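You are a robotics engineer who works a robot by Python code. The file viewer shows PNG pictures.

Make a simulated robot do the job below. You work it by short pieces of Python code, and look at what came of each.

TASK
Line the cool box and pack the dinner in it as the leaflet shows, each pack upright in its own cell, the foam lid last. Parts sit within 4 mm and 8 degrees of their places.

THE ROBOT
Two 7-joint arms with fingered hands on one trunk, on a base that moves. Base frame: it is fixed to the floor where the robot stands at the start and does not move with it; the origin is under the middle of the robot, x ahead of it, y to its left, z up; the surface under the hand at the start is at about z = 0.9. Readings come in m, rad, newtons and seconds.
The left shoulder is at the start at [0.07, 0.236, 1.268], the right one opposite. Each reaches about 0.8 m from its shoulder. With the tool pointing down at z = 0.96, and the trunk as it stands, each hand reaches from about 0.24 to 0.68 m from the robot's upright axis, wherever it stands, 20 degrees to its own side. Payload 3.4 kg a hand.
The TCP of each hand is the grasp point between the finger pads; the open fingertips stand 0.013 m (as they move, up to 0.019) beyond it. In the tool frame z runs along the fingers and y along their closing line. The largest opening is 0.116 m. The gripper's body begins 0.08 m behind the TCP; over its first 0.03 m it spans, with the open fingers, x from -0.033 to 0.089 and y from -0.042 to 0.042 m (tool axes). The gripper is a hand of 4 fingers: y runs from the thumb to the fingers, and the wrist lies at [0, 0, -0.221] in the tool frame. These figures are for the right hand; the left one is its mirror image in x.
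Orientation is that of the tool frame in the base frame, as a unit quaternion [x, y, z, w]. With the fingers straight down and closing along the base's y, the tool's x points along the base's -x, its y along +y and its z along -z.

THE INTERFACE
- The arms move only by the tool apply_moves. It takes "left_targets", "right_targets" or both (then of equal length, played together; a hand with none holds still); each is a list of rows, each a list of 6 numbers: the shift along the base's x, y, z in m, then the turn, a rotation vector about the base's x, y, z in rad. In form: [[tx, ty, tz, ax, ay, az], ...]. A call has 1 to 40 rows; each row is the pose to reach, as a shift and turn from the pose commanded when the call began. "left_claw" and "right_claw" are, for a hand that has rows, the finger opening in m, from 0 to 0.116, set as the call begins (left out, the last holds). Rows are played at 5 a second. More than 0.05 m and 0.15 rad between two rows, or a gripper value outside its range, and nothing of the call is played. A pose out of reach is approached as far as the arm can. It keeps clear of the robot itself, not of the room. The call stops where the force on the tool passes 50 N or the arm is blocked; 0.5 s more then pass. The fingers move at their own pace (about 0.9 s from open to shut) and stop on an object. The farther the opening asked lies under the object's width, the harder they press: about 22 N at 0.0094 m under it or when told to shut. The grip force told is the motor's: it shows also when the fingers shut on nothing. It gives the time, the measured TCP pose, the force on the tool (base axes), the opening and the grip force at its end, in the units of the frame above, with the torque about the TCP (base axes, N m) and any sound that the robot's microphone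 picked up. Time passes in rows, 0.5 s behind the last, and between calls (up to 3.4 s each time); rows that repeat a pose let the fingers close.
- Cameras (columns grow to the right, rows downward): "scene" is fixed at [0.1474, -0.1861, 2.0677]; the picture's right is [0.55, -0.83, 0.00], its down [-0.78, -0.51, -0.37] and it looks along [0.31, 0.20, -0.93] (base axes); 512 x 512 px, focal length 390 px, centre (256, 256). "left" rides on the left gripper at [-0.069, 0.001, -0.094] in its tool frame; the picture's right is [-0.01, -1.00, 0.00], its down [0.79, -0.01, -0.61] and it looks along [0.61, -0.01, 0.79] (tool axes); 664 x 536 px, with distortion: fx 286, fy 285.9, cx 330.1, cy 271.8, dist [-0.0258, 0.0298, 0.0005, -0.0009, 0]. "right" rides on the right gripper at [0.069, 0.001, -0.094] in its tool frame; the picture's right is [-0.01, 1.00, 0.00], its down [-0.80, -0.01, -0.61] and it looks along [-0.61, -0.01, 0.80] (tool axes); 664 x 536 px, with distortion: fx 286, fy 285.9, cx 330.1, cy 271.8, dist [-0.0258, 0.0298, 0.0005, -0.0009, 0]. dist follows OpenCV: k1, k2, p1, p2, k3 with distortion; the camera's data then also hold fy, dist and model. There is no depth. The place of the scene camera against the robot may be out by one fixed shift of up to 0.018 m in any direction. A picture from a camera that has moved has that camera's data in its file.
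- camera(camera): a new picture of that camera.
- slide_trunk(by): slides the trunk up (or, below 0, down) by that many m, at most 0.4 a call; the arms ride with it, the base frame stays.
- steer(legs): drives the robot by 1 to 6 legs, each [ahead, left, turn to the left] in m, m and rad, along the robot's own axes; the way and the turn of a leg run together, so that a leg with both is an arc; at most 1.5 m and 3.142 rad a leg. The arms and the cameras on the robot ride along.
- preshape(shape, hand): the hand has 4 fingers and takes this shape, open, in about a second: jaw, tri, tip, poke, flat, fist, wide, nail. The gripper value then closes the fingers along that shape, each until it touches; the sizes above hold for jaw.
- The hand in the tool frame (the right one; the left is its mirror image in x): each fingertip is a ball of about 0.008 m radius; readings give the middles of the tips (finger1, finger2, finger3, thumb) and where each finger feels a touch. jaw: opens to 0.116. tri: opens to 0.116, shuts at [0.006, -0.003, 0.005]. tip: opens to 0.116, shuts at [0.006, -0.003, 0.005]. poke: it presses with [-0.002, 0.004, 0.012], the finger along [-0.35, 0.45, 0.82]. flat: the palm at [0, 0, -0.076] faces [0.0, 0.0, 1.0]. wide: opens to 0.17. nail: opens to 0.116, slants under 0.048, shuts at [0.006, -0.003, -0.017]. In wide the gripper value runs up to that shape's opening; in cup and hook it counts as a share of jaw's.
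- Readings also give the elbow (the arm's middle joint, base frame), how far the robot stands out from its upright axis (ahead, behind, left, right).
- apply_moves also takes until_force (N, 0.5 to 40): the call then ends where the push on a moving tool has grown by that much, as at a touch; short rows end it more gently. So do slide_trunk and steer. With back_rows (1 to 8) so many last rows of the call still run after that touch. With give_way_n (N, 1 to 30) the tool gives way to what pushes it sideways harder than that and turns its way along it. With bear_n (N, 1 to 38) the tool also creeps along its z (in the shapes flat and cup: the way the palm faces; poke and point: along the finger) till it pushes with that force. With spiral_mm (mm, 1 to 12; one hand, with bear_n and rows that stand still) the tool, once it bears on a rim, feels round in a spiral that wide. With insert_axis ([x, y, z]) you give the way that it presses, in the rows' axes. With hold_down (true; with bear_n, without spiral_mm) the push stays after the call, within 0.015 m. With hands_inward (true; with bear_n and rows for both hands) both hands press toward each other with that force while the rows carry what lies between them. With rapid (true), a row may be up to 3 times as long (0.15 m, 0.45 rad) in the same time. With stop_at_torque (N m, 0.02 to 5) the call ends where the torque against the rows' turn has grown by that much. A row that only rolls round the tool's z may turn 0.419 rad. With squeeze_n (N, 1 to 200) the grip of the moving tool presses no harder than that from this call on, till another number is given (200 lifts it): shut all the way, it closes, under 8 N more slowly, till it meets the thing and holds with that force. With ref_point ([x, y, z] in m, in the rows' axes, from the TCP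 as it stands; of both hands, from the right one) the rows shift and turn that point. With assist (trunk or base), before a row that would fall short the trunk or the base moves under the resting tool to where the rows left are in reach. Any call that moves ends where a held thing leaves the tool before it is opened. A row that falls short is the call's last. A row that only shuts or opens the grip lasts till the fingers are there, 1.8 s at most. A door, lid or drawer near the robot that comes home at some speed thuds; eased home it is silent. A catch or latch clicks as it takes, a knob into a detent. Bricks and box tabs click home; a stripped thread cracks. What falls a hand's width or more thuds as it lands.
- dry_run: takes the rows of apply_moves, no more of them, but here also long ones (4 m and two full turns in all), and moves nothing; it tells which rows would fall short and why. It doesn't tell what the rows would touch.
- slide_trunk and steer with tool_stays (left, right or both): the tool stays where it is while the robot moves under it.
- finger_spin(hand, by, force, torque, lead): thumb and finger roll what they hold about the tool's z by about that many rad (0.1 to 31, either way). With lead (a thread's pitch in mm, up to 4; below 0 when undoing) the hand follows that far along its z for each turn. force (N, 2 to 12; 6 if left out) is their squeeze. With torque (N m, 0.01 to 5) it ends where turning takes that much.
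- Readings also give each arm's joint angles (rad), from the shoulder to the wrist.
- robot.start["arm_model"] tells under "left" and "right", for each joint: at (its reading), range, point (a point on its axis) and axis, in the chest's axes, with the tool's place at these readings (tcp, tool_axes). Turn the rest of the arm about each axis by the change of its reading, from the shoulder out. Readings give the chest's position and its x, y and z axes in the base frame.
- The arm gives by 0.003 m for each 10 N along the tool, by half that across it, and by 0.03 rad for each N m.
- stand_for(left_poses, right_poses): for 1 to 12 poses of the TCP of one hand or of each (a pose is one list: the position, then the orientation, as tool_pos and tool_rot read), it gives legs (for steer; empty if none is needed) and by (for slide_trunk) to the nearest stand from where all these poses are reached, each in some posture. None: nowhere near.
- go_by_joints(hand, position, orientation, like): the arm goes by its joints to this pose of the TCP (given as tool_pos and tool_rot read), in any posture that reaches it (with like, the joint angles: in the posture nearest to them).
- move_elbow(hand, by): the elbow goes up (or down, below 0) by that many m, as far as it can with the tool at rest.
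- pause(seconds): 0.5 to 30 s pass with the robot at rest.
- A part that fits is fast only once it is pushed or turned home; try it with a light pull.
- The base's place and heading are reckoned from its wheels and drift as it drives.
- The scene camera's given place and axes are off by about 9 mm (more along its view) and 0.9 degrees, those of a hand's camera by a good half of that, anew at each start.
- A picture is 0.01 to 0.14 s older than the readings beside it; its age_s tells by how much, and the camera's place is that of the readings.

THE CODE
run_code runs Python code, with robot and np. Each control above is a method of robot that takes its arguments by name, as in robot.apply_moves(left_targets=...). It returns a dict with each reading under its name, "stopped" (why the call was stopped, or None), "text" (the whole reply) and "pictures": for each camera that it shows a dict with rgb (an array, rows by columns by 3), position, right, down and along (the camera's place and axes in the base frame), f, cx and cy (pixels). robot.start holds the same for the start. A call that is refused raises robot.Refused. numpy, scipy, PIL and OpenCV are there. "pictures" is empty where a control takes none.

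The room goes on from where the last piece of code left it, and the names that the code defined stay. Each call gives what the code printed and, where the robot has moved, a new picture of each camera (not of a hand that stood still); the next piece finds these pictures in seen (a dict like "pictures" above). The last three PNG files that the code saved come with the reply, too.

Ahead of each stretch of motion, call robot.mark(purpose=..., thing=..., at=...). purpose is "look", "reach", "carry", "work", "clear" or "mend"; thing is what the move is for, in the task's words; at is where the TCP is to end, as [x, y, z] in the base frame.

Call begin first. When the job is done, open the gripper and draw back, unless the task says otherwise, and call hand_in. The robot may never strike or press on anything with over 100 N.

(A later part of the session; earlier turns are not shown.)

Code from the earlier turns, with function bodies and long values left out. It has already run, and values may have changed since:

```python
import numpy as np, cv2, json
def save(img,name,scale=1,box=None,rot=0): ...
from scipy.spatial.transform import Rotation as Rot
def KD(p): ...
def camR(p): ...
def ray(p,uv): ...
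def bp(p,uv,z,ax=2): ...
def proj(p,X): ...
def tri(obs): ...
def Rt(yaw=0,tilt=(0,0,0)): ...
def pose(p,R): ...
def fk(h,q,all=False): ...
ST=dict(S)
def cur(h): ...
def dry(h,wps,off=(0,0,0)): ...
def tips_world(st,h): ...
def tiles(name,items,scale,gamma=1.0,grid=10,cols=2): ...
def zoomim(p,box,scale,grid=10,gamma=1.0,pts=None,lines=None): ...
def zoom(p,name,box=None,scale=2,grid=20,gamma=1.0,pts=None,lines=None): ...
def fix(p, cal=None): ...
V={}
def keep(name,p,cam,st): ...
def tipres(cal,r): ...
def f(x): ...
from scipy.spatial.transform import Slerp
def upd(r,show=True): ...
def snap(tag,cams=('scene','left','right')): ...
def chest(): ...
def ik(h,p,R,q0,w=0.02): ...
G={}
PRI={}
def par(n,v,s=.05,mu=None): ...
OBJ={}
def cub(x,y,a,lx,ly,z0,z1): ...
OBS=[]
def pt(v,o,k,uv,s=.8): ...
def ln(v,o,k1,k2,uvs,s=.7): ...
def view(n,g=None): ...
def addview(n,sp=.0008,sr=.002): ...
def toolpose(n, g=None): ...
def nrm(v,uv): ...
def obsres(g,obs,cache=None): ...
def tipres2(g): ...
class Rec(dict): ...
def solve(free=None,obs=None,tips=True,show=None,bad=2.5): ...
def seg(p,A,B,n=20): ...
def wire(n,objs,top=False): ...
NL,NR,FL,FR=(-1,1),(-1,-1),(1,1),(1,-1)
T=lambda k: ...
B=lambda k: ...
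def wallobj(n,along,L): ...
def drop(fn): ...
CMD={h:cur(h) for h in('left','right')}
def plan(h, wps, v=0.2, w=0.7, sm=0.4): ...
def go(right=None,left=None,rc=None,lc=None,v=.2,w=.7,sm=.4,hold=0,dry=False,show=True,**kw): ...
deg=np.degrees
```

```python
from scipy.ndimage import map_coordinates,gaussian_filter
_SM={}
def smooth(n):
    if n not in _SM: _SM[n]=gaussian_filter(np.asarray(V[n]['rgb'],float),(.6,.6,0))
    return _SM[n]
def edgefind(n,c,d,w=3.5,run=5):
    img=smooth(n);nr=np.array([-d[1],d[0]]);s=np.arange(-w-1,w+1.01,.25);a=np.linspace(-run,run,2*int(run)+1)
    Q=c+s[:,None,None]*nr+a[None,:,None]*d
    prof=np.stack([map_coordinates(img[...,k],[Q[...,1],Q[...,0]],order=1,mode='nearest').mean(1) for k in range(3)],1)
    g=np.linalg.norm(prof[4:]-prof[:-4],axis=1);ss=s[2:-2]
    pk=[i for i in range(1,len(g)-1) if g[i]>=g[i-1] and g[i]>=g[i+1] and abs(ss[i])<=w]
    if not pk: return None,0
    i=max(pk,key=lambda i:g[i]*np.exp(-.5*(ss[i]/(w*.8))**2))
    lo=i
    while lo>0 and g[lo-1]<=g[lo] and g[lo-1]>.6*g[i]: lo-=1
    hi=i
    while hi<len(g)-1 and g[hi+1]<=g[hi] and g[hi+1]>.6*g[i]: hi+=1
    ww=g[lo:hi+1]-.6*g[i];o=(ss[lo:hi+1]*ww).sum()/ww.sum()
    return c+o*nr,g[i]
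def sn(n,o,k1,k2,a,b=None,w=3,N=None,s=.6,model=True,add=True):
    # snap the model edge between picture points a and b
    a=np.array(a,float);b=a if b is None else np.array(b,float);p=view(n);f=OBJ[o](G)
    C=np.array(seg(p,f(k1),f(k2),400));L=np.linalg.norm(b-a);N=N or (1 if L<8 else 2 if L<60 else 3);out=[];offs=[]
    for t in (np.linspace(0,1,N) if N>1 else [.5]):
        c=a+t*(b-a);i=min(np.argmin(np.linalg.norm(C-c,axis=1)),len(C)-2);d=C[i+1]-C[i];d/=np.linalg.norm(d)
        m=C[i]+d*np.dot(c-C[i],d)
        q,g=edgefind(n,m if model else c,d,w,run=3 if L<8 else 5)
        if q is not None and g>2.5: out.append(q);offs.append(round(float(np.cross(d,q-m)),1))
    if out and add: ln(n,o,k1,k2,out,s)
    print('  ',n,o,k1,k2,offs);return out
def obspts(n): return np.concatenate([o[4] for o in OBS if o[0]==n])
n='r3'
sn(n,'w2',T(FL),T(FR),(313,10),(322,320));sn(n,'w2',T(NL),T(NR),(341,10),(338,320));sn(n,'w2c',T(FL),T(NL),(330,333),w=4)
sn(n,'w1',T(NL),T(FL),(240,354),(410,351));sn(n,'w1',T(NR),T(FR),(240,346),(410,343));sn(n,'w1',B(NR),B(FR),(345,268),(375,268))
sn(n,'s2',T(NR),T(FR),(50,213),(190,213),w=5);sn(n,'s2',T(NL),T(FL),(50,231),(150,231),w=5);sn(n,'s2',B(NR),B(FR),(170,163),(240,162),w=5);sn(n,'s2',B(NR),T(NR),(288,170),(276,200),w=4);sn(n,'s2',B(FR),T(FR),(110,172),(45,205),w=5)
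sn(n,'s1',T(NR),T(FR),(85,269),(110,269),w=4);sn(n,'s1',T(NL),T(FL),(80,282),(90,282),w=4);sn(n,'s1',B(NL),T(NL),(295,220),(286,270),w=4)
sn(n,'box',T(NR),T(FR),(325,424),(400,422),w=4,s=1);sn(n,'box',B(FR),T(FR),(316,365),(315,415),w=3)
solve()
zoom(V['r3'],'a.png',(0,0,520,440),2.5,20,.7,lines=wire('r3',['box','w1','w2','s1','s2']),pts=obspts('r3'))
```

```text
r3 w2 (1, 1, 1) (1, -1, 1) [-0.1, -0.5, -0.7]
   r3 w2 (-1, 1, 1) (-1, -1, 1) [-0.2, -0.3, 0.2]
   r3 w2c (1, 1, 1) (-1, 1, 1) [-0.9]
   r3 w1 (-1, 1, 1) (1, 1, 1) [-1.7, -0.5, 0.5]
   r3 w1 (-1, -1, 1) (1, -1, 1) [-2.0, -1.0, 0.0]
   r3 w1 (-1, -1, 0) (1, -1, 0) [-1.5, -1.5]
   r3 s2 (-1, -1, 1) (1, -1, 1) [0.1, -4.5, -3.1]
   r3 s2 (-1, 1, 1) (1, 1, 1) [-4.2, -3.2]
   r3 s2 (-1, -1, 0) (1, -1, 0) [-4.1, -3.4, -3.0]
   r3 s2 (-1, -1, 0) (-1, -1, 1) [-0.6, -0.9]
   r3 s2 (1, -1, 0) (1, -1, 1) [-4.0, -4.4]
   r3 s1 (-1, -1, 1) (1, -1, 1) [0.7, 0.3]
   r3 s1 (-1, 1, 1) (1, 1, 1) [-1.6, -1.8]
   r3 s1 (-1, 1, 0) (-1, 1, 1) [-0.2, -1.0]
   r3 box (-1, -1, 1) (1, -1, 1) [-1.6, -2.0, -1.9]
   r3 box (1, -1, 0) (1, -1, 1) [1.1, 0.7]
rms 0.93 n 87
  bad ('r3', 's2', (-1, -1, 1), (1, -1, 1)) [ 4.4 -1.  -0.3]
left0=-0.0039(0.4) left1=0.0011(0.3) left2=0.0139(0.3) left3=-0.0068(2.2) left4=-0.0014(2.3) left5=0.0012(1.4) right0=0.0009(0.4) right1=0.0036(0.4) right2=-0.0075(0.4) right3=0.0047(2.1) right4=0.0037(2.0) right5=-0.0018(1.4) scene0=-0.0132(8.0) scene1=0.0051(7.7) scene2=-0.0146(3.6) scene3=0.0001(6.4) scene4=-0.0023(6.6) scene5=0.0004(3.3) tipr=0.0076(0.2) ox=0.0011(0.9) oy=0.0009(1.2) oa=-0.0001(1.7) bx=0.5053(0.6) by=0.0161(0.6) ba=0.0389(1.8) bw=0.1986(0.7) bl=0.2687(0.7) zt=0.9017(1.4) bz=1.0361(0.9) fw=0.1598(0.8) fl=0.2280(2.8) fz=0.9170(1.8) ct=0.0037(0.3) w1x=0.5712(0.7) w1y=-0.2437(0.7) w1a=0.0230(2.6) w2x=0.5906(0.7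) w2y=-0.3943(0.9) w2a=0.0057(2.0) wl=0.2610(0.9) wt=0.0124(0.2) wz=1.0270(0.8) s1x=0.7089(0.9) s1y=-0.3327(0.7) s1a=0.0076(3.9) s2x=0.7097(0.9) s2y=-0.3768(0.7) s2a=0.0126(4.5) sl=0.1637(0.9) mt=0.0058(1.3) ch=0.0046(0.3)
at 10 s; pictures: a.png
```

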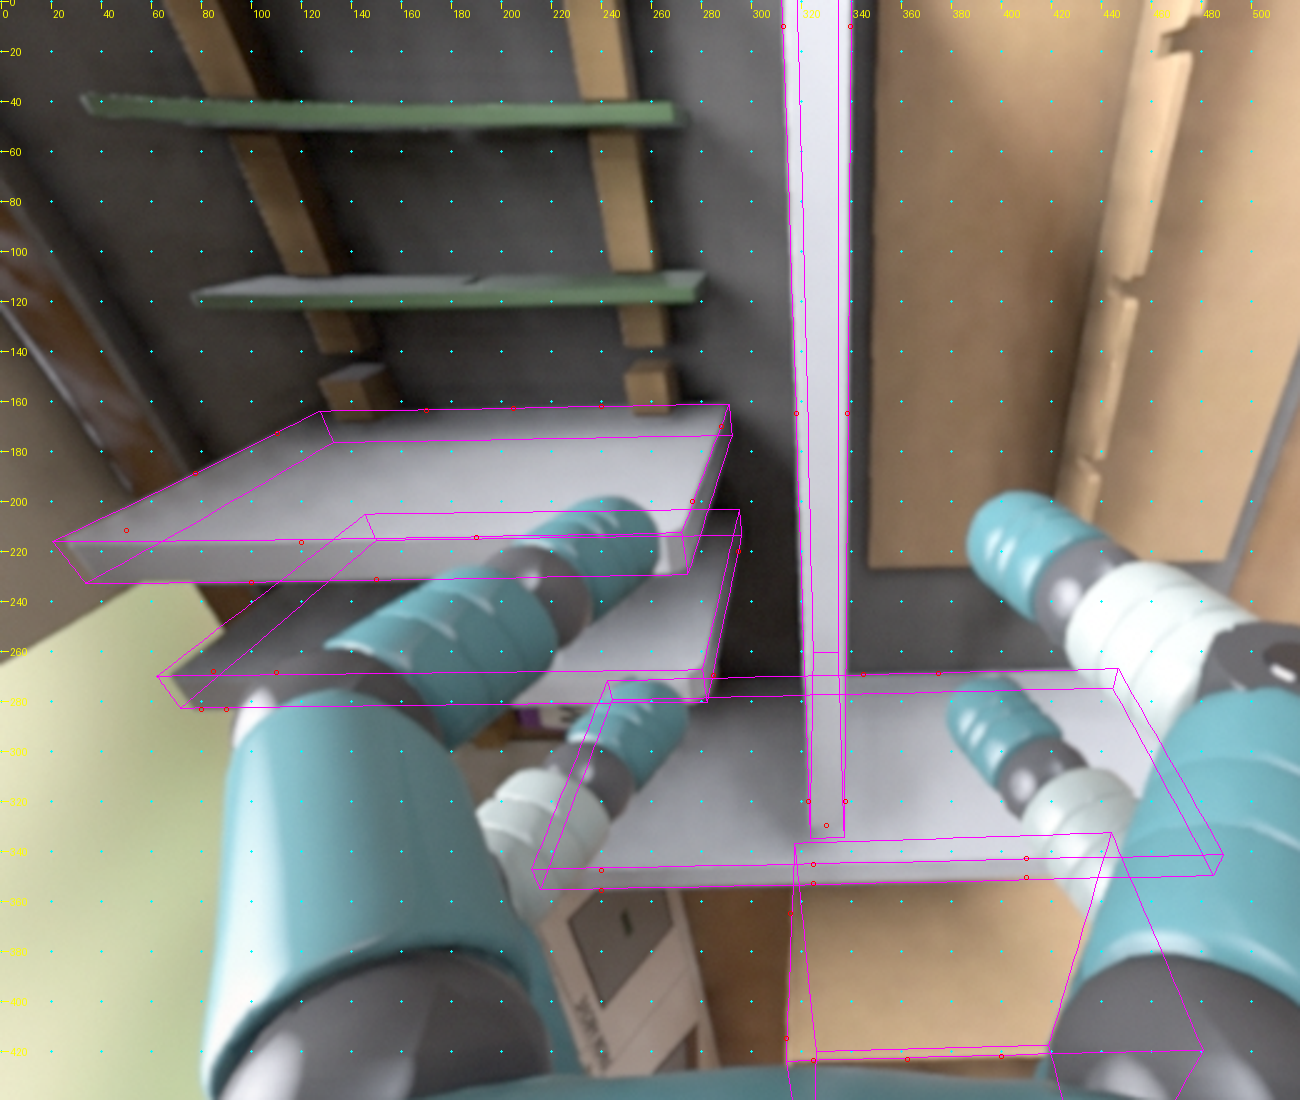

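```python
def bx(u,v,z):
    c,s=np.cos(G['ba']),np.sin(G['ba']);return np.array([G['bx']+c*u-s*v,G['by']+s*u+c*v,z])
def tobox(p):
    c,s=np.cos(G['ba']),np.sin(G['ba']);d=np.array(p,float)-[G['bx'],G['by'],0];return np.array([c*d[0]+s*d[1],-s*d[0]+c*d[1],d[2]])
def mark(purpose,thing,at): robot.mark(purpose=purpose,thing=thing,at=[round(float(x),4) for x in at])
def grip(h,w,n=1,**kw):
    return upd(robot.apply_moves(**{h+'_targets':[[0.]*6]*n,h+'_claw':w},**kw))
pg=np.array([G['w2x'],G['w2y'],G['wz']-.001]);Rg=Rt(90+deg(G['w2a']))
mark('reach','long foam wall',pg)
go(right=[(pg+[0,0,.025],Rg,.12),(pg,Rg,.07)],rc=.024)
r=grip('right',0.,squeeze_n=8)
snap('4',('right',));print(ST['right_fingertips'])
```

```text
t=11.3 stopped=None
 l pos [0.5201 0.2692 1.1992] ypr [89.8  0.   0.2] F [0.2, -0.5, 0.6] M [0.04, 0.0, -0.03] open 0.1159 grip 0.1
 r pos [ 0.5911 -0.3969  1.0264] ypr [90.2  0.   0. ] F [1.1, -0.5, 0.0] M [0.03, 0.0, 0.0] open 0.0225 grip 0.1
  r meas-cmd mm [ 0.5 -2.6  0.4] deg [-0.   -0.   -0.17]
t=12.8 stopped=None
 l pos [0.5201 0.2692 1.1993] ypr [89.8  0.   0.2] F [-0.5, 0.2, 0.1] M [0.0, -0.01, -0.01] open 0.1159 grip 0.0
 r pos [ 0.5909 -0.3969  1.0264] ypr [90.2  0.  -0.2] F [-0.3, 0.6, -0.5] M [0.0, -0.02, -0.03] open 0.0062 grip 8.3
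  > left_mean force: [0.15, -0.03, 0.03]
  > right_mean force: [0.07, 0.16, 0.16]
  > right_touch: [[0.0193, 0.0073, 0.0054], [-0.0181, 0.0058, 0.0046], [-0.0194, -0.0063, 0.0051], [0.0176, -0.0049, 0.0051]]
[[0.0191, 0.0139, 0.0055], [-0.0192, 0.0123, 0.005], [-0.0189, -0.0108, 0.0047], [0.019, -0.0105, 0.0043]]
at 13 s; pictures: scene, right
```

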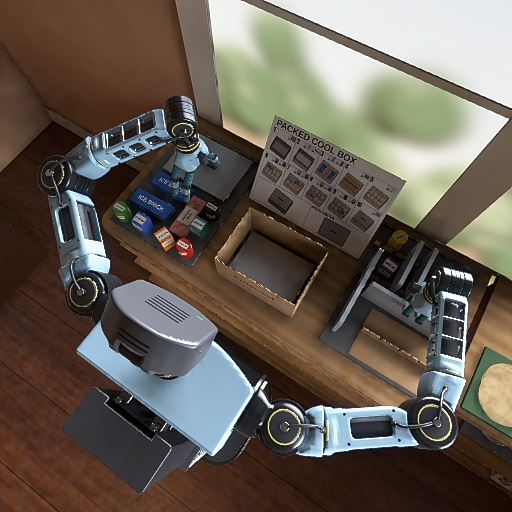

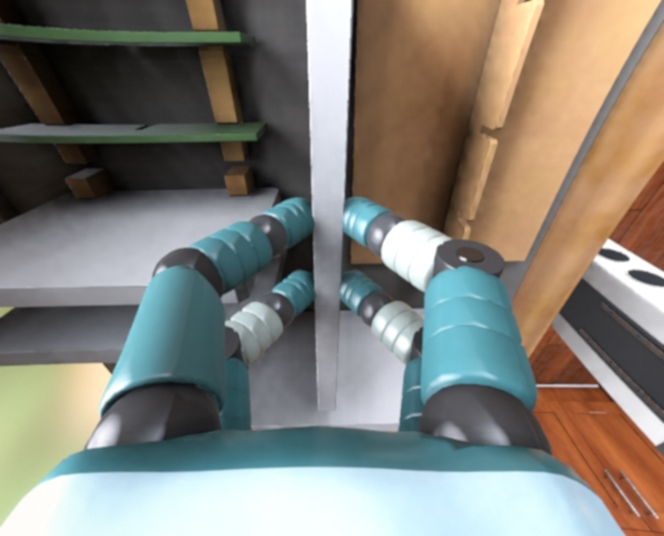

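```python
n='r4'
for k in 'xya': par('w2h'+k,G['w2'+k],.003)
wallobj('w2h','y','wl')
sn(n,'w2h',T(FL),T(FR),(306,10),(311,180));sn(n,'w2h',T(NL),T(NR),(353,10),(347,180));sn(n,'w2h',T(FL),T(FR),(315,330),(317,400));sn(n,'w2h',T(NL),T(NR),(339,330),(336,400));sn(n,'w2ht',T(FL),T(NL),(327,410),w=5)
sn(n,'s2',T(NR),T(FR),(10,289),(140,287),w=4);sn(n,'s2',T(NL),T(FL),(10,307),(130,305),w=4);sn(n,'s2',B(NR),B(FR),(130,191),(210,189),w=4)
sn(n,'s1',T(NR),T(FR),(10,353),(100,350),w=4);sn(n,'s1',T(NL),T(FL),(10,365),(100,361),w=4);sn(n,'w1',T(NR),T(FR),(350,425),(390,424),w=4)
drop(lambda o:o[0]=='r3' and o[1]=='w2c');sn('r3','w2t',T(FL),T(NL),(330,333),w=4)
PRI['w2hy']=(G['w2y'],.0007)
solve()
zoom(V['r4'],'a.png',(0,0,520,440),2.5,20,.7,lines=wire('r4',['w1','w2ht','s1','s2']),pts=obspts('r4'))
tp,TR=toolpose('r4');print(tp,CMD['right'][0],(Rot.from_matrix(TR)*Rt().inv()).as_euler('ZYX',degrees=True))
```

```text
r4 w2h (1, 1, 1) (1, -1, 1) [1.8, -0.0]
   r4 w2h (-1, 1, 1) (-1, -1, 1) [2.3, 1.0, -0.5]
   r4 w2h (1, 1, 1) (1, -1, 1) [-1.2, -2.0]
   r4 w2h (-1, 1, 1) (-1, -1, 1) [-2.8]
   r4 w2ht (1, 1, 1) (-1, 1, 1) [3.5]
   r4 s2 (-1, -1, 1) (1, -1, 1) [-3.7, -3.4, -2.9]
   r4 s2 (-1, 1, 1) (1, 1, 1) [-1.2, -1.9, -1.6]
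   r4 s2 (-1, -1, 0) (1, -1, 0) [-2.2, -1.5, -1.3]
   r4 s1 (-1, -1, 1) (1, -1, 1) [-1.7, 2.3, 2.4]
   r4 s1 (-1, 1, 1) (1, 1, 1) [-3.0, -2.9, -2.8]
   r4 w1 (-1, -1, 1) (1, -1, 1) [-0.9]
   r3 w2t (1, 1, 1) (-1, 1, 1) [-1.7]
rms 1.19 n 96
  bad ('r3', 's2', (-1, -1, 1), (1, -1, 1)) [ 4.7 -0.8 -0.2]
  bad ('r4', 's1', (-1, -1, 1), (1, -1, 1)) [0.3 4.1 4.2]
  bad ('r3', 'w2t', (1, 1, 1), (-1, 1, 1)) [-1.6]
left0=-0.0039(0.4) left1=0.0010(0.3) left2=0.0139(0.3) left3=-0.0075(2.1) left4=-0.0009(2.3) left5=0.0010(1.4) right0=0.0005(0.3) right1=0.0036(0.4) right2=-0.0075(0.4) right3=0.0048(1.9) right4=0.0058(1.8) right5=-0.0025(1.3) scene0=-0.0129(8.0) scene1=0.0051(7.7) scene2=-0.0159(3.6) scene3=-0.0001(6.4) scene4=-0.0024(6.6) scene5=-0.0005(3.3) tipr=0.0076(0.2) ox=0.0010(0.9) oy=0.0006(1.2) oa=-0.0002(1.7) bx=0.5052(0.6) by=0.0158(0.5) ba=0.0396(1.8) bw=0.1986(0.6) bl=0.2690(0.7) zt=0.9020(1.3) bz=1.0362(0.8) fw=0.1599(0.8) fl=0.2283(2.8) fz=0.9170(1.8) ct=0.0037(0.3) w1x=0.5714(0.7) w1y=-0.2441(0.6) w1a=0.0245(2.5) w2x=0.5909(0.6) w2y=-0.3949(0.7) w2a=0.0072(2.0) wl=0.2613(0.9) wt=0.0123(0.1) wz=1.0274(0.7) s1x=0.7090(0.8) s1y=-0.3329(0.6) s1a=0.0105(3.7) s2x=0.7098(0.9) s2y=-0.3766(0.5) s2a=0.0158(3.7) sl=0.1637(0.9) mt=0.0060(1.3) ch=0.0046(0.3) w2hx=0.5907(0.8) w2hy=-0.3935(0.6) w2ha=-0.0001(2.1)
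[ 0.592  -0.3952  1.0252] [ 0.5906 -0.3943  1.026 ] [90.1468  0.1125 -0.1886]
at 13 s; pictures: a.png
```

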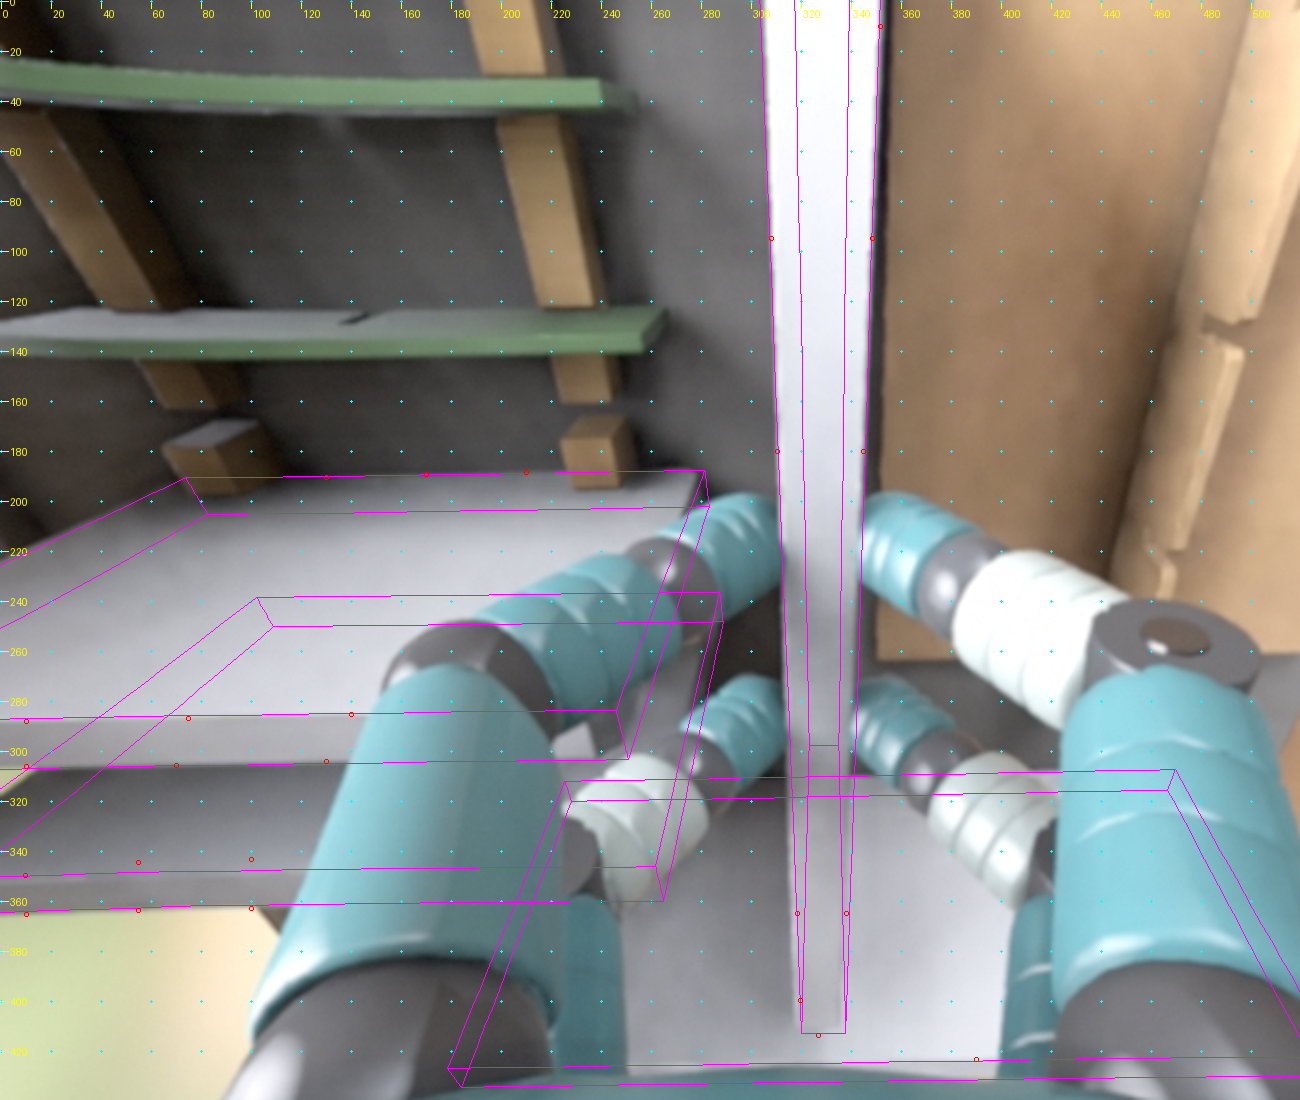

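```python
drop(lambda o:(o[0]=='r3' and o[1]=='s2' and o[2]==T(NR) and o[3]==T(FR)) or (o[0]=='r4' and o[1]=='s1' and o[2]==T(NR)) or o[1] in('w2ht',) or (o[0]=='r3' and o[1]=='w2t') or (o[1]=='w2h' and o[4][0][1]>300))
Rb=Rt(90+deg(G['ba']))
ph=bx(.088,0,1.168)
mark('carry','long foam wall',bx(.0886,0,1.05))
go(right=[(pg+[0,0,.15],Rg,.15),(ph+[0,0,.008],Rb,.2),(ph,Rb,.05)])
snap('5')
```

```text
t=17.8 stopped=None
 l pos [0.5216 0.2725 1.1996] ypr [89.8  0.1  0.1] F [1.1, 0.4, 0.5] M [-0.02, -0.01, 0.0] open 0.1159 grip 0.0
 r pos [0.5933 0.0183 1.1669] ypr [91.9  0.2 -0.2] F [-0.3, 0.7, -0.2] M [0.0, 0.0, 0.02] open 0.0067 grip 7.9
  > right_touch: [[0.0192, 0.007, 0.0047], [-0.0178, 0.0059, 0.0044], [-0.0184, -0.0065, 0.0042], [0.019, -0.0058, 0.0052]]
  r meas-cmd mm [ 0.2 -1.  -1.1] deg [-0.16 -0.17 -0.33]
at 18 s; pictures: scene, right
```

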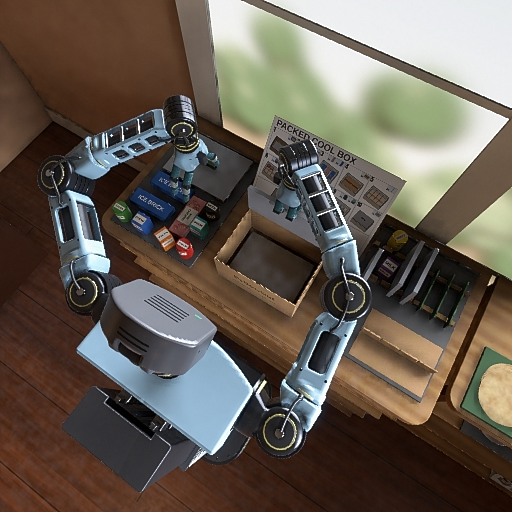

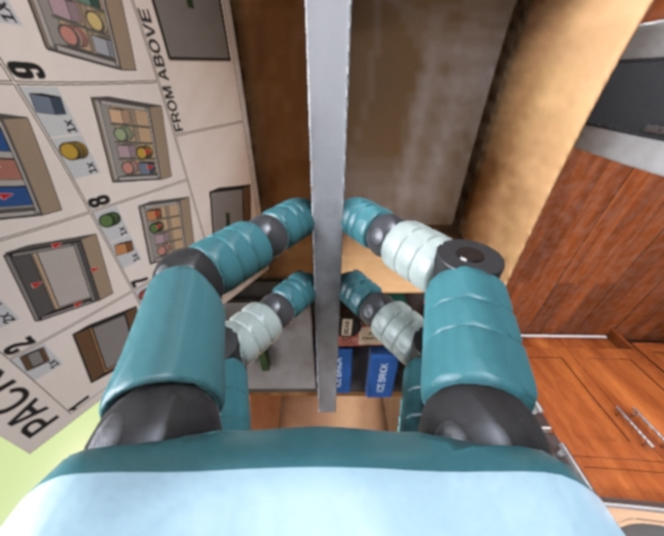

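```python
def gen(n,L):
    # free slab: centre of the top edge x,y,z; yaw a; roll r (about its length), pitch p
    def mk(dl,dz):
        def F(g):
            R=Rot.from_euler('ZYX',[g[n+'a'],g[n+'p'],g[n+'r']]).as_matrix();c=np.array([g[n+'x'],g[n+'y'],g[n+'z']])
            l=g[L]-2*dl*g['ch'];H=g['wz']-g['zt']-g['mt'];z0=-H+dz*g['ch'];z1=-dz*g['ch']
            return lambda k:c+R@np.array([k[0]*l/2,k[1]*g['wt']/2,z0+(z1-z0)*k[2]])
        return F
    OBJ[n]=mk(0,0);OBJ[n+'t']=mk(1,0);OBJ[n+'c']=mk(0,1)
def newslab(n,L,c,a):
    for k,v in zip('xyz',c): par(n+k,v,.003)
    par(n+'a',a,.02);par(n+'p',0,.02);par(n+'r',0,.03);gen(n,L)
newslab('A','wl',CMD['right'][0]+[0,0,.001],np.pi/2+G['ba'])
zoom(V['l5'],'a.png',(210,195,490,536),3.6,10,.7,lines=wire('l5',['box','Ac']))
zoom(V['s3'],'b.png',(320,220,500,410),6,10,.7)
zoom(V['s5'],'c.png',(205,170,345,325),7,10,.7,lines=wire('s5',['Ac']))
```

```text
at 18 s; pictures: a.png, b.png, c.png
```

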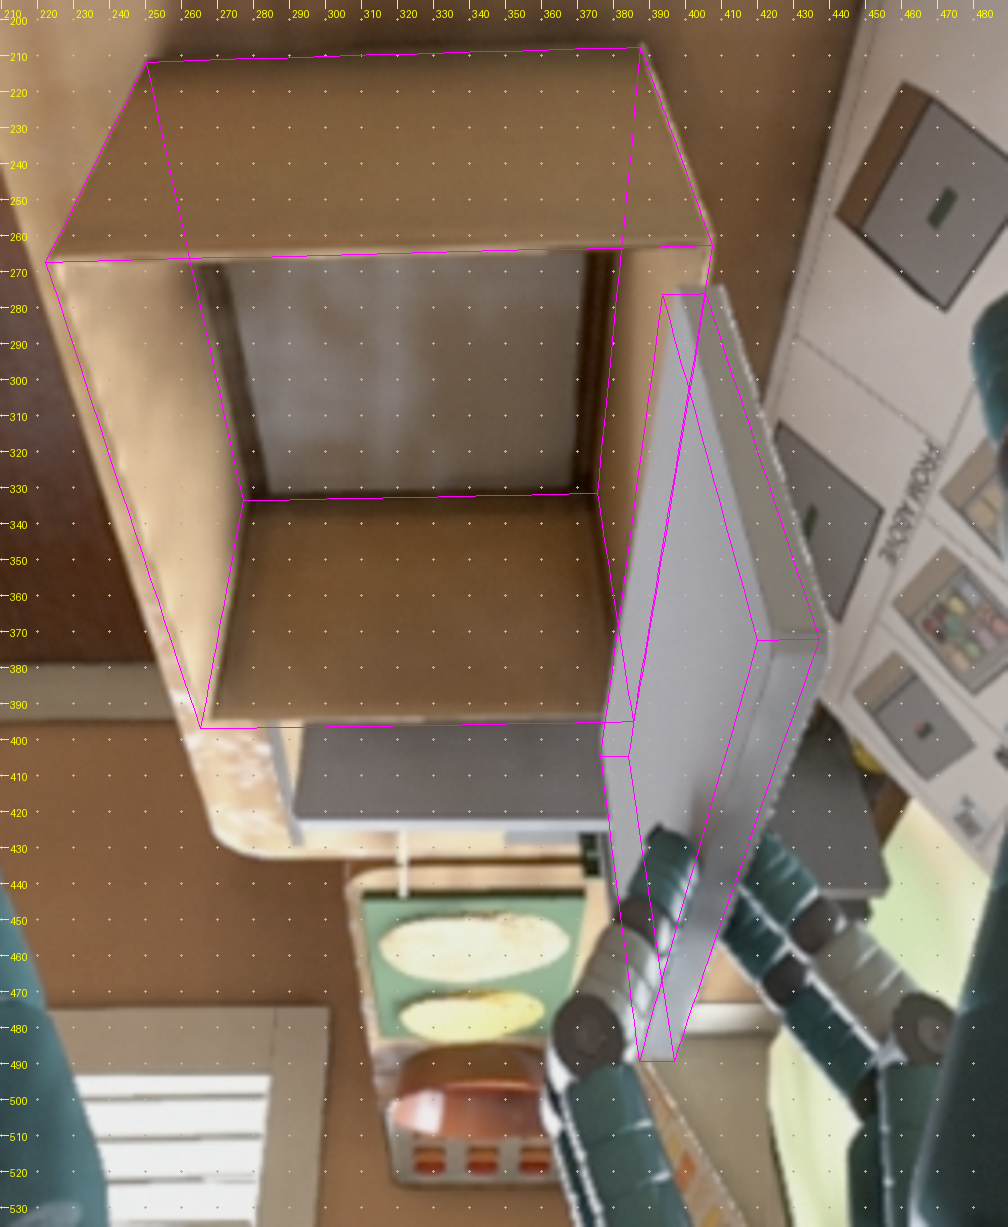

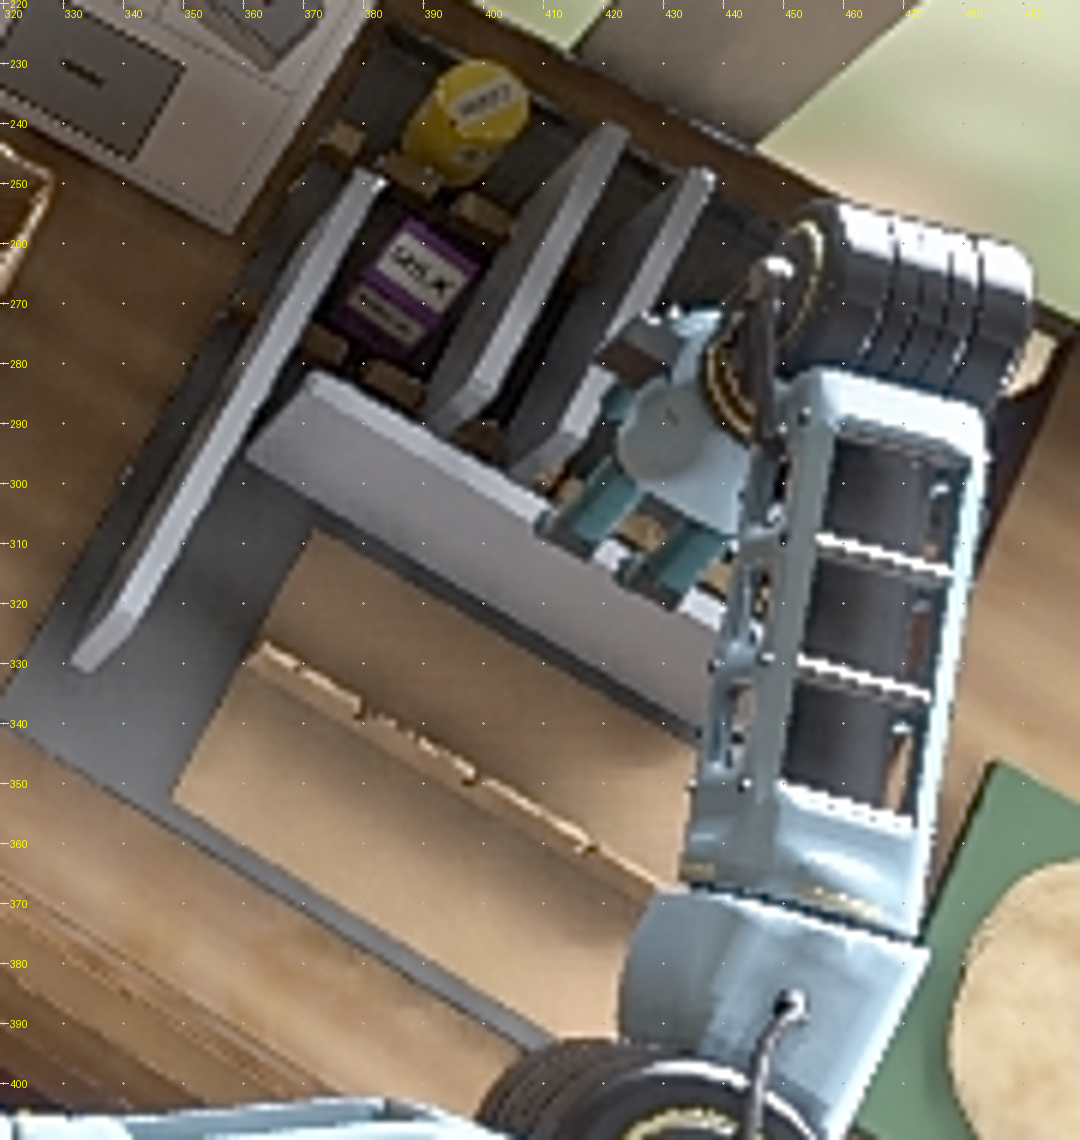

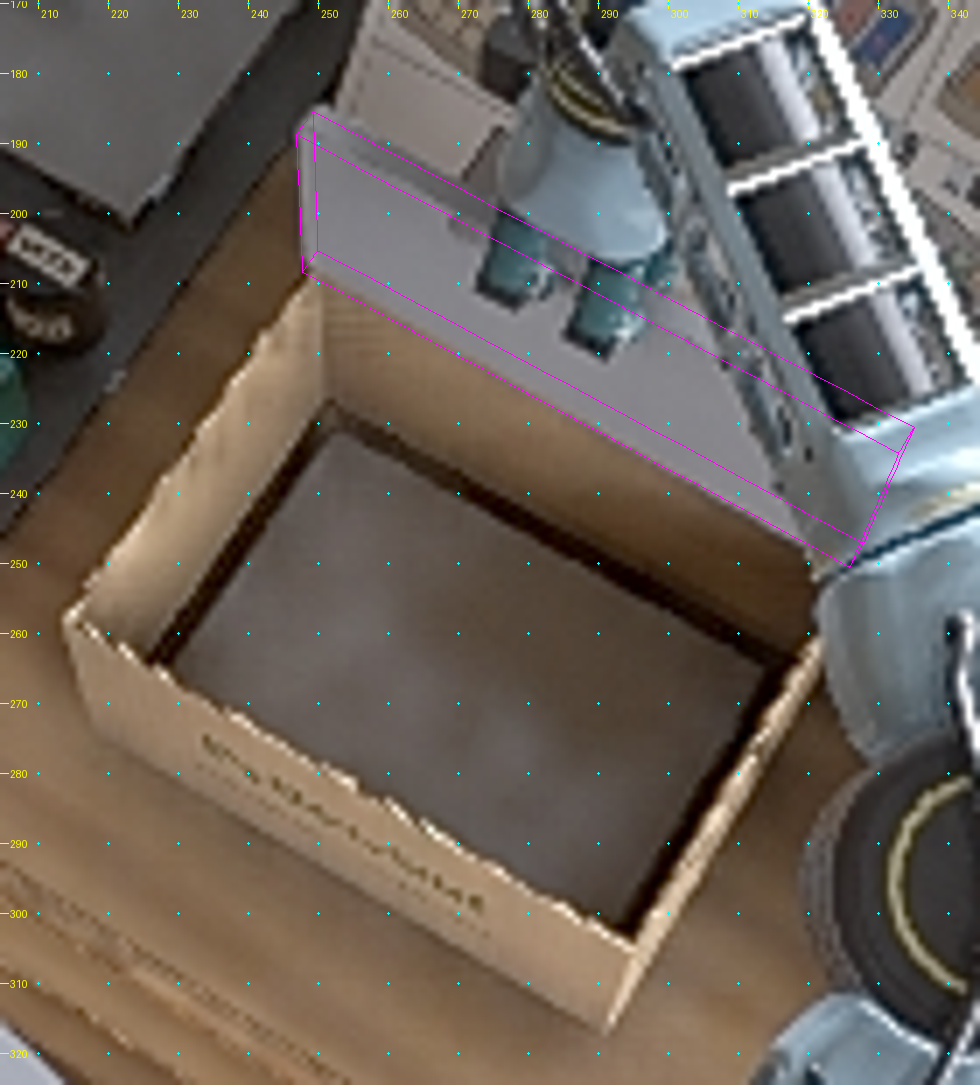

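```python
def shift(a,b,box):
    A=cv2.cvtColor(V[a]['rgb'],cv2.COLOR_RGB2GRAY).astype(np.float32)[box[1]:box[3],box[0]:box[2]];Bm=cv2.cvtColor(V[b]['rgb'],cv2.COLOR_RGB2GRAY).astype(np.float32)[box[1]:box[3],box[0]:box[2]]
    hp=lambda I:(lambda d:d/np.sqrt(cv2.GaussianBlur(d*d,(0,0),8)+4))(cv2.GaussianBlur(I,(0,0),.8)-cv2.GaussianBlur(I,(0,0),3))
    W=np.eye(2,3,dtype=np.float32);cc,W=cv2.findTransformECC(hp(A),hp(Bm),W,cv2.MOTION_TRANSLATION,(3,100,1e-5),None,1);return W[:,2],cc
print(shift('l2','l5',(170,20,470,200)),shift('l2','l5',(215,200,360,440)))
tiles('a.png',[(V['l5'],(375,250,435,320)),(V['l5'],(400,345,460,415)),(V['l5'],(365,370,425,440)),(V['l5'],(365,445,425,515))],9,gamma=.8,grid=5)
zoom(V['r5'],'b.png',(200,0,664,430),2.6,10,.6,lines=wire('r5',['box','flo','At']))
```

```text
(array([0.1721, 0.439 ], dtype=float32), 0.9584017796069709) (array([ 0.1878, -0.0144], dtype=float32), 0.9184038429244136)
at 18 s; pictures: a.png, b.png
```

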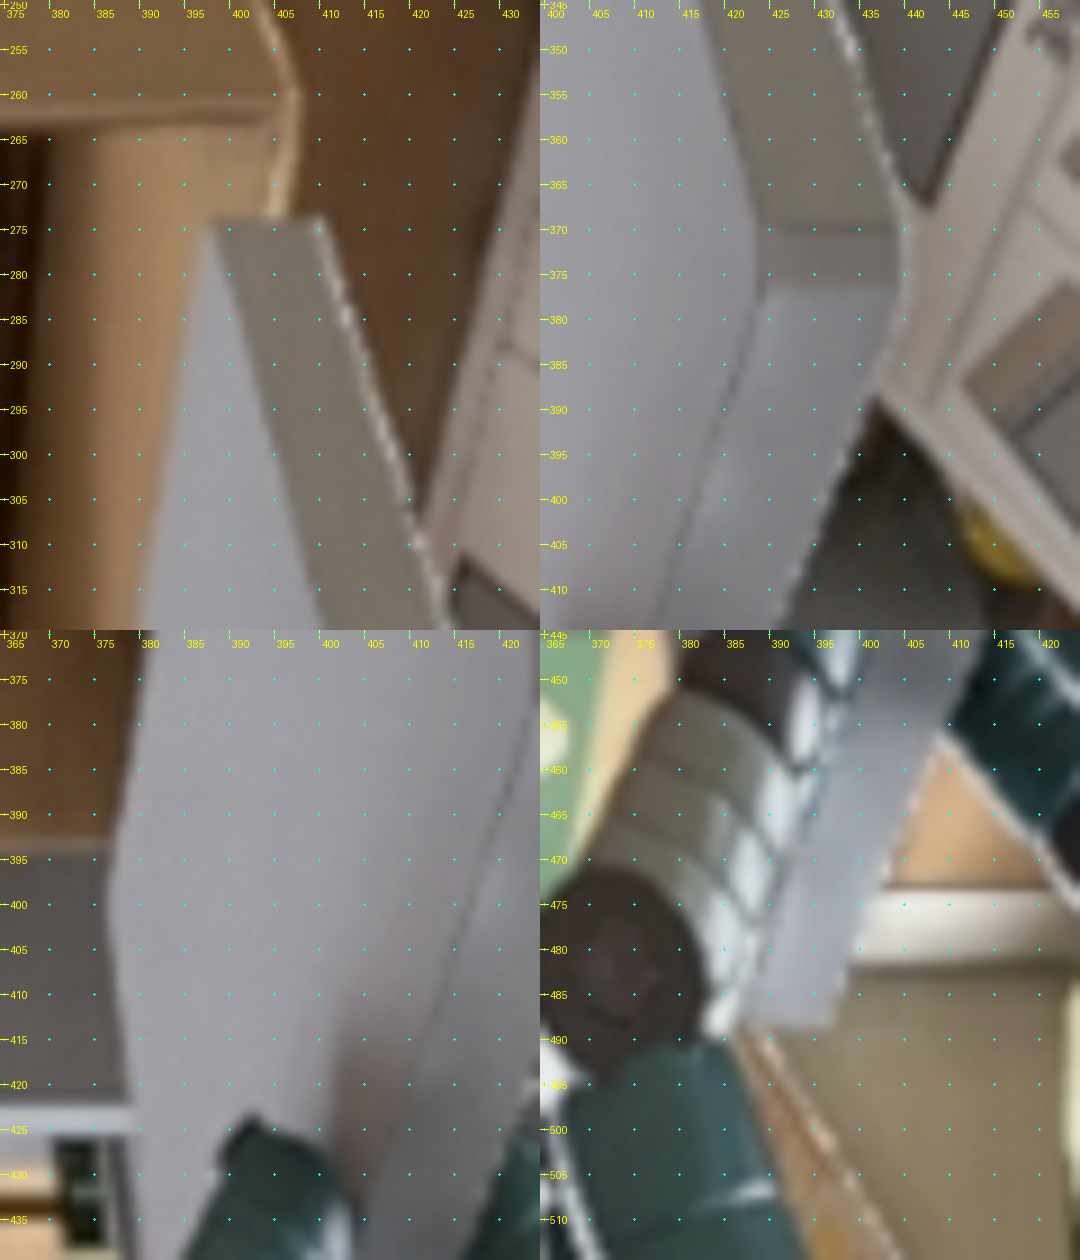

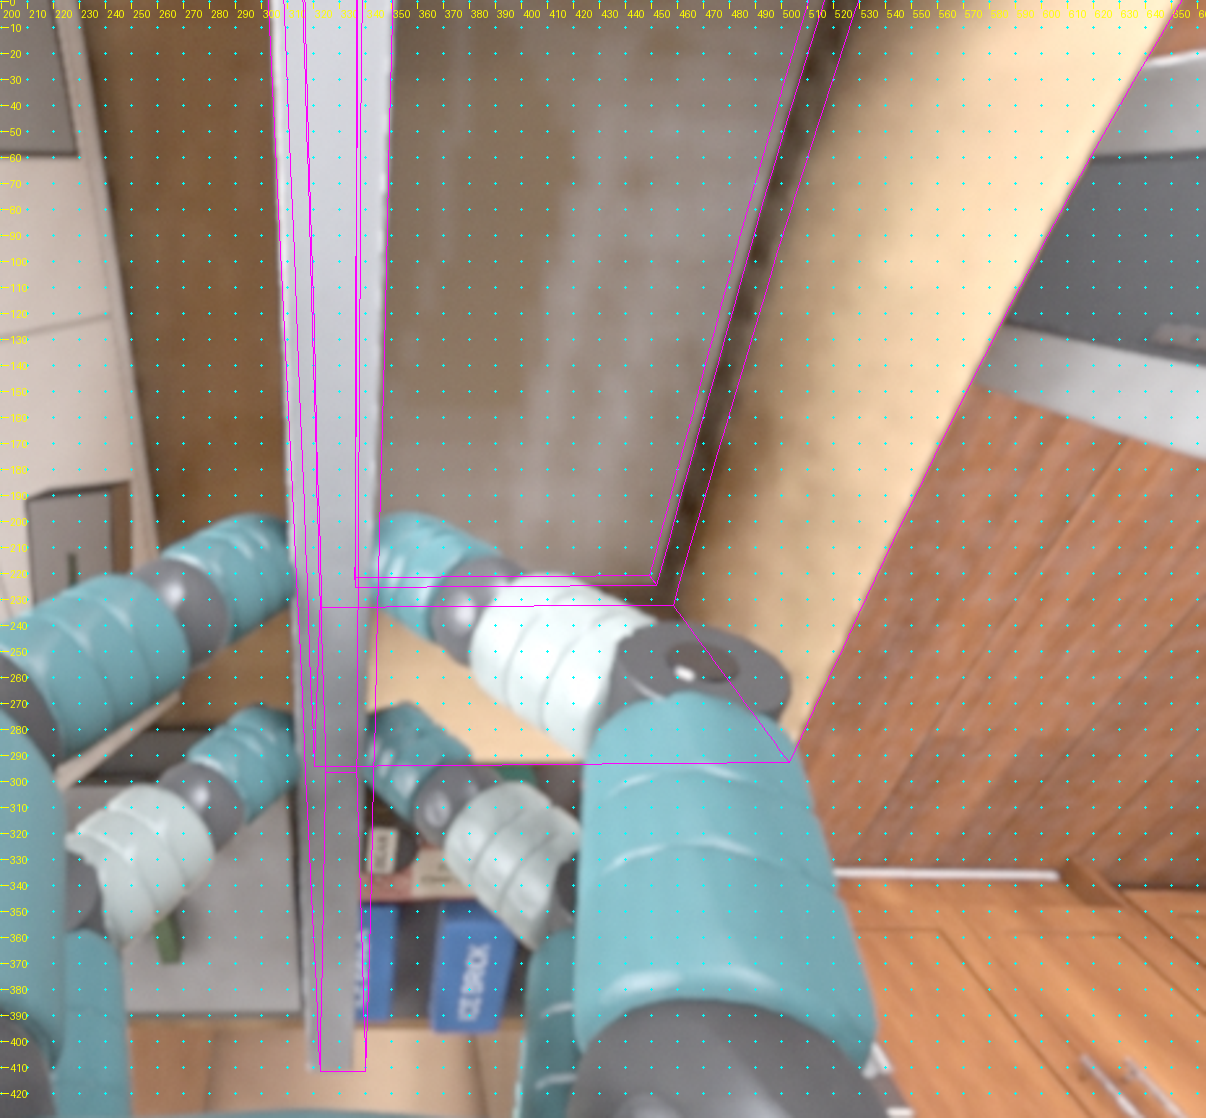

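```python
def copyobs(src,dst,objs,sh=(0,0)):
    for o in list(OBS):
        if o[0]==src and o[1] in objs: OBS.append((dst,o[1],o[2],o[3],o[4]+np.array(sh),o[5]*1.3))
copyobs('l2','l5',('box','flo','inn'),(.18,.1))
n='l5'
pt(n,'Ac',(1,1,0),(397.3,273.8));pt(n,'Ac',(1,-1,0),(410.5,273.5));pt(n,'Ac',(1,1,1),(423.5,370));pt(n,'Ac',(1,-1,1),(439.5,370));pt(n,'At',(1,1,1),(424,376.7));pt(n,'At',(1,-1,1),(439.7,376.5))
pt(n,'At',(-1,1,1),(387,488.3));pt(n,'At',(-1,-1,1),(396.7,488.3));ln(n,'At',(1,1,0),(-1,1,0),[(390,310),(376.6,397)]);ln(n,'Ac',(-1,1,0),(-1,1,1),[(377,406),(378.8,420)])
n='r5'
sn(n,'At',(1,-1,1),(-1,-1,1),(304,8),(309.5,180),model=False,w=2);sn(n,'At',(1,1,1),(-1,1,1),(351,8),(344.5,180),model=False,w=2)
sn(n,'At',(1,-1,1),(-1,-1,1),(316.8,403),model=False,w=2);sn(n,'At',(1,1,1),(-1,1,1),(335,403),model=False,w=2);sn(n,'At',(1,1,1),(1,-1,1),(326,411.5),model=False,w=2)
sn(n,'box',T(NL),T(NR),(648,8),(515,265));sn(n,'box',T(NL),T(FL),(395,293),(418,293));sn(n,'flo',T(NL),T(NR),(514,8),(456,210));sn(n,'flo',T(NL),T(FL),(435,224))
solve(show=lambda n:n[0] in 'Abfwc' and '_' not in n or n.startswith('right'))
def rep(o):
    f=OBJ[o](G)
    for k in[(1,1,0),(1,-1,0),(-1,1,0),(-1,-1,0),(1,1,1),(1,-1,1),(-1,1,1),(-1,-1,1)]: print('  ',k,np.round(tobox(f(k))*1000,1))
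    print('  inner half',np.round([(G['bw']/2-G['ct'])*1000,(G['bl']/2-G['ct'])*1000],1),'floor half',np.round([G['fw']*500,G['fl']*500],1),'rim',round(G['bz'],4))
rep('A');tp,TR=toolpose('r5');print(tp,CMD['right'][0],(Rot.from_matrix(TR)*Rt().inv()).as_euler('ZYX',degrees=True))
```

```text
r5 At (1, -1, 1) (-1, -1, 1) [1.1, -0.5, -1.8]
   r5 At (1, 1, 1) (-1, 1, 1) [0.1, -1.0, -2.1]
   r5 At (1, -1, 1) (-1, -1, 1) [-5.1]
   r5 At (1, 1, 1) (-1, 1, 1) [-4.7]
   r5 At (1, 1, 1) (1, -1, 1) [-0.1]
   r5 box (-1, 1, 1) (-1, -1, 1) [-0.9, -0.8, -1.0]
   r5 box (-1, 1, 1) (1, 1, 1) [1.1, 1.1]
   r5 flo (-1, 1, 1) (-1, -1, 1) [-0.6, -0.8, -0.6]
   r5 flo (-1, 1, 1) (1, 1, 1) [0.6]
rms 0.75 n 114
  bad ('l1', 'flo', (-1, -1, 1), (1, -1, 1)) [-1.8]
  bad ('r3', 's1', (-1, -1, 1), (1, -1, 1)) [2.  1.6]
right0=0.0006(0.3) right1=0.0034(0.3) right2=-0.0074(0.4) right3=0.0033(1.8) right4=0.0058(1.7) right5=-0.0024(1.2) bx=0.5053(0.5) by=0.0160(0.5) ba=0.0396(1.6) bw=0.1988(0.6) bl=0.2685(0.6) bz=1.0358(0.7) fw=0.1597(0.8) fl=0.2278(2.0) fz=0.9175(1.4) ct=0.0037(0.3) w1x=0.5714(0.6) w1y=-0.2437(0.6) w1a=0.0242(2.5) w2x=0.5910(0.6) w2y=-0.3938(0.8) w2a=0.0073(1.9) wl=0.2603(0.8) wt=0.0122(0.1) wz=1.0273(0.7) ch=0.0042(0.2) w2hx=0.5905(0.8) w2hy=-0.3943(0.7) w2ha=0.0021(2.7) Ax=0.5935(0.5) Ay=0.0206(0.9) Az=1.1679(0.7) Aa=1.5953(2.0) Ap=-0.0047(3.2) Ar=-0.0134(4.7)
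   (1, 1, 0) [  85.8  131.8 1049.3]
   (1, -1, 0) [  98.   131.7 1049.5]
   (-1, 1, 0) [  81.9 -128.4 1048.1]
   (-1, -1, 0) [  94.  -128.6 1048.3]
   (1, 1, 1) [  84.2  131.3 1168.4]
   (1, -1, 1) [  96.4  131.1 1168.6]
   (-1, 1, 1) [  80.3 -129.  1167.2]
   (-1, -1, 1) [  92.4 -129.1 1167.4]
  inner half [ 95.7 130.5] floor half [ 79.8 113.9] rim 1.0358
[0.5942 0.0197 1.1665] [0.5931 0.0193 1.168 ] [91.9784  0.017  -0.1712]
at 18 s; pictures: none, as the robot has not moved
```

```python
def bvec(u,v,z=0):
    c,s=np.cos(G['ba']),np.sin(G['ba']);return np.array([c*u-s*v,s*u+c*v,z])
p0,R0=CMD['right']
R1=Rot.from_rotvec(bvec(-.0047,0,G['ba']+np.pi/2-G['Aa']))*R0
p1=p0+bvec(-.002,-.0011,0)
r=go(right=[(p1+[0,0,-.006],R1,.025),(p1+[0,0,-.026],R1,.025)],sm=.2,until_force=3)
if not r['stopped']:
    p2=p1+bvec(.0006,0);p2[2]=1.0525
    r=go(right=[(p2,R1,.07)])
snap('6')
zoom(V['l6'],'a.png',(210,195,490,536),3.6,10,.7)
```

```text
t=19.9 stopped=None
 l pos [0.5211 0.271  1.2001] ypr [89.8  0.1  0.1] F [1.0, 0.5, -0.3] M [0.0, -0.02, -0.04] open 0.1159 grip 0.1
 r pos [0.5902 0.0193 1.1424] ypr [93.1  0.2  0.2] F [0.6, 0.6, 0.0] M [-0.01, -0.06, -0.01] open 0.0067 grip 8.0
  > right_touch: [[0.0198, 0.007, 0.0052], [-0.0178, 0.006, 0.0036], [-0.0194, -0.0061, 0.0043], [0.0192, -0.0045, 0.0055]]
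  r meas-cmd mm [-0.9  1.2  0.4] deg [ 0.02  0.25 -0.06]
t=22.2 stopped=None
 l pos [0.521  0.2706 1.2003] ypr [89.8  0.1  0.1] F [0.4, 0.6, -0.7] M [0.0, 0.03, -0.01] open 0.1159 grip 0.1
 r pos [0.5909 0.0178 1.0514] ypr [93.   0.2  0.2] F [0.3, -0.8, -0.2] M [0.0, 0.0, 0.0] open 0.0063 grip 7.7
  > right_touch: [[0.0181, 0.0057, 0.0053], [-0.0178, 0.0062, 0.0045], [-0.0186, -0.005, 0.0042], [0.0178, -0.0063, 0.0056]]
  r meas-cmd mm [-0.8 -0.3 -1.1] deg [ 0.02  0.25 -0.14]
at 22 s; pictures: scene, right, a.png
```

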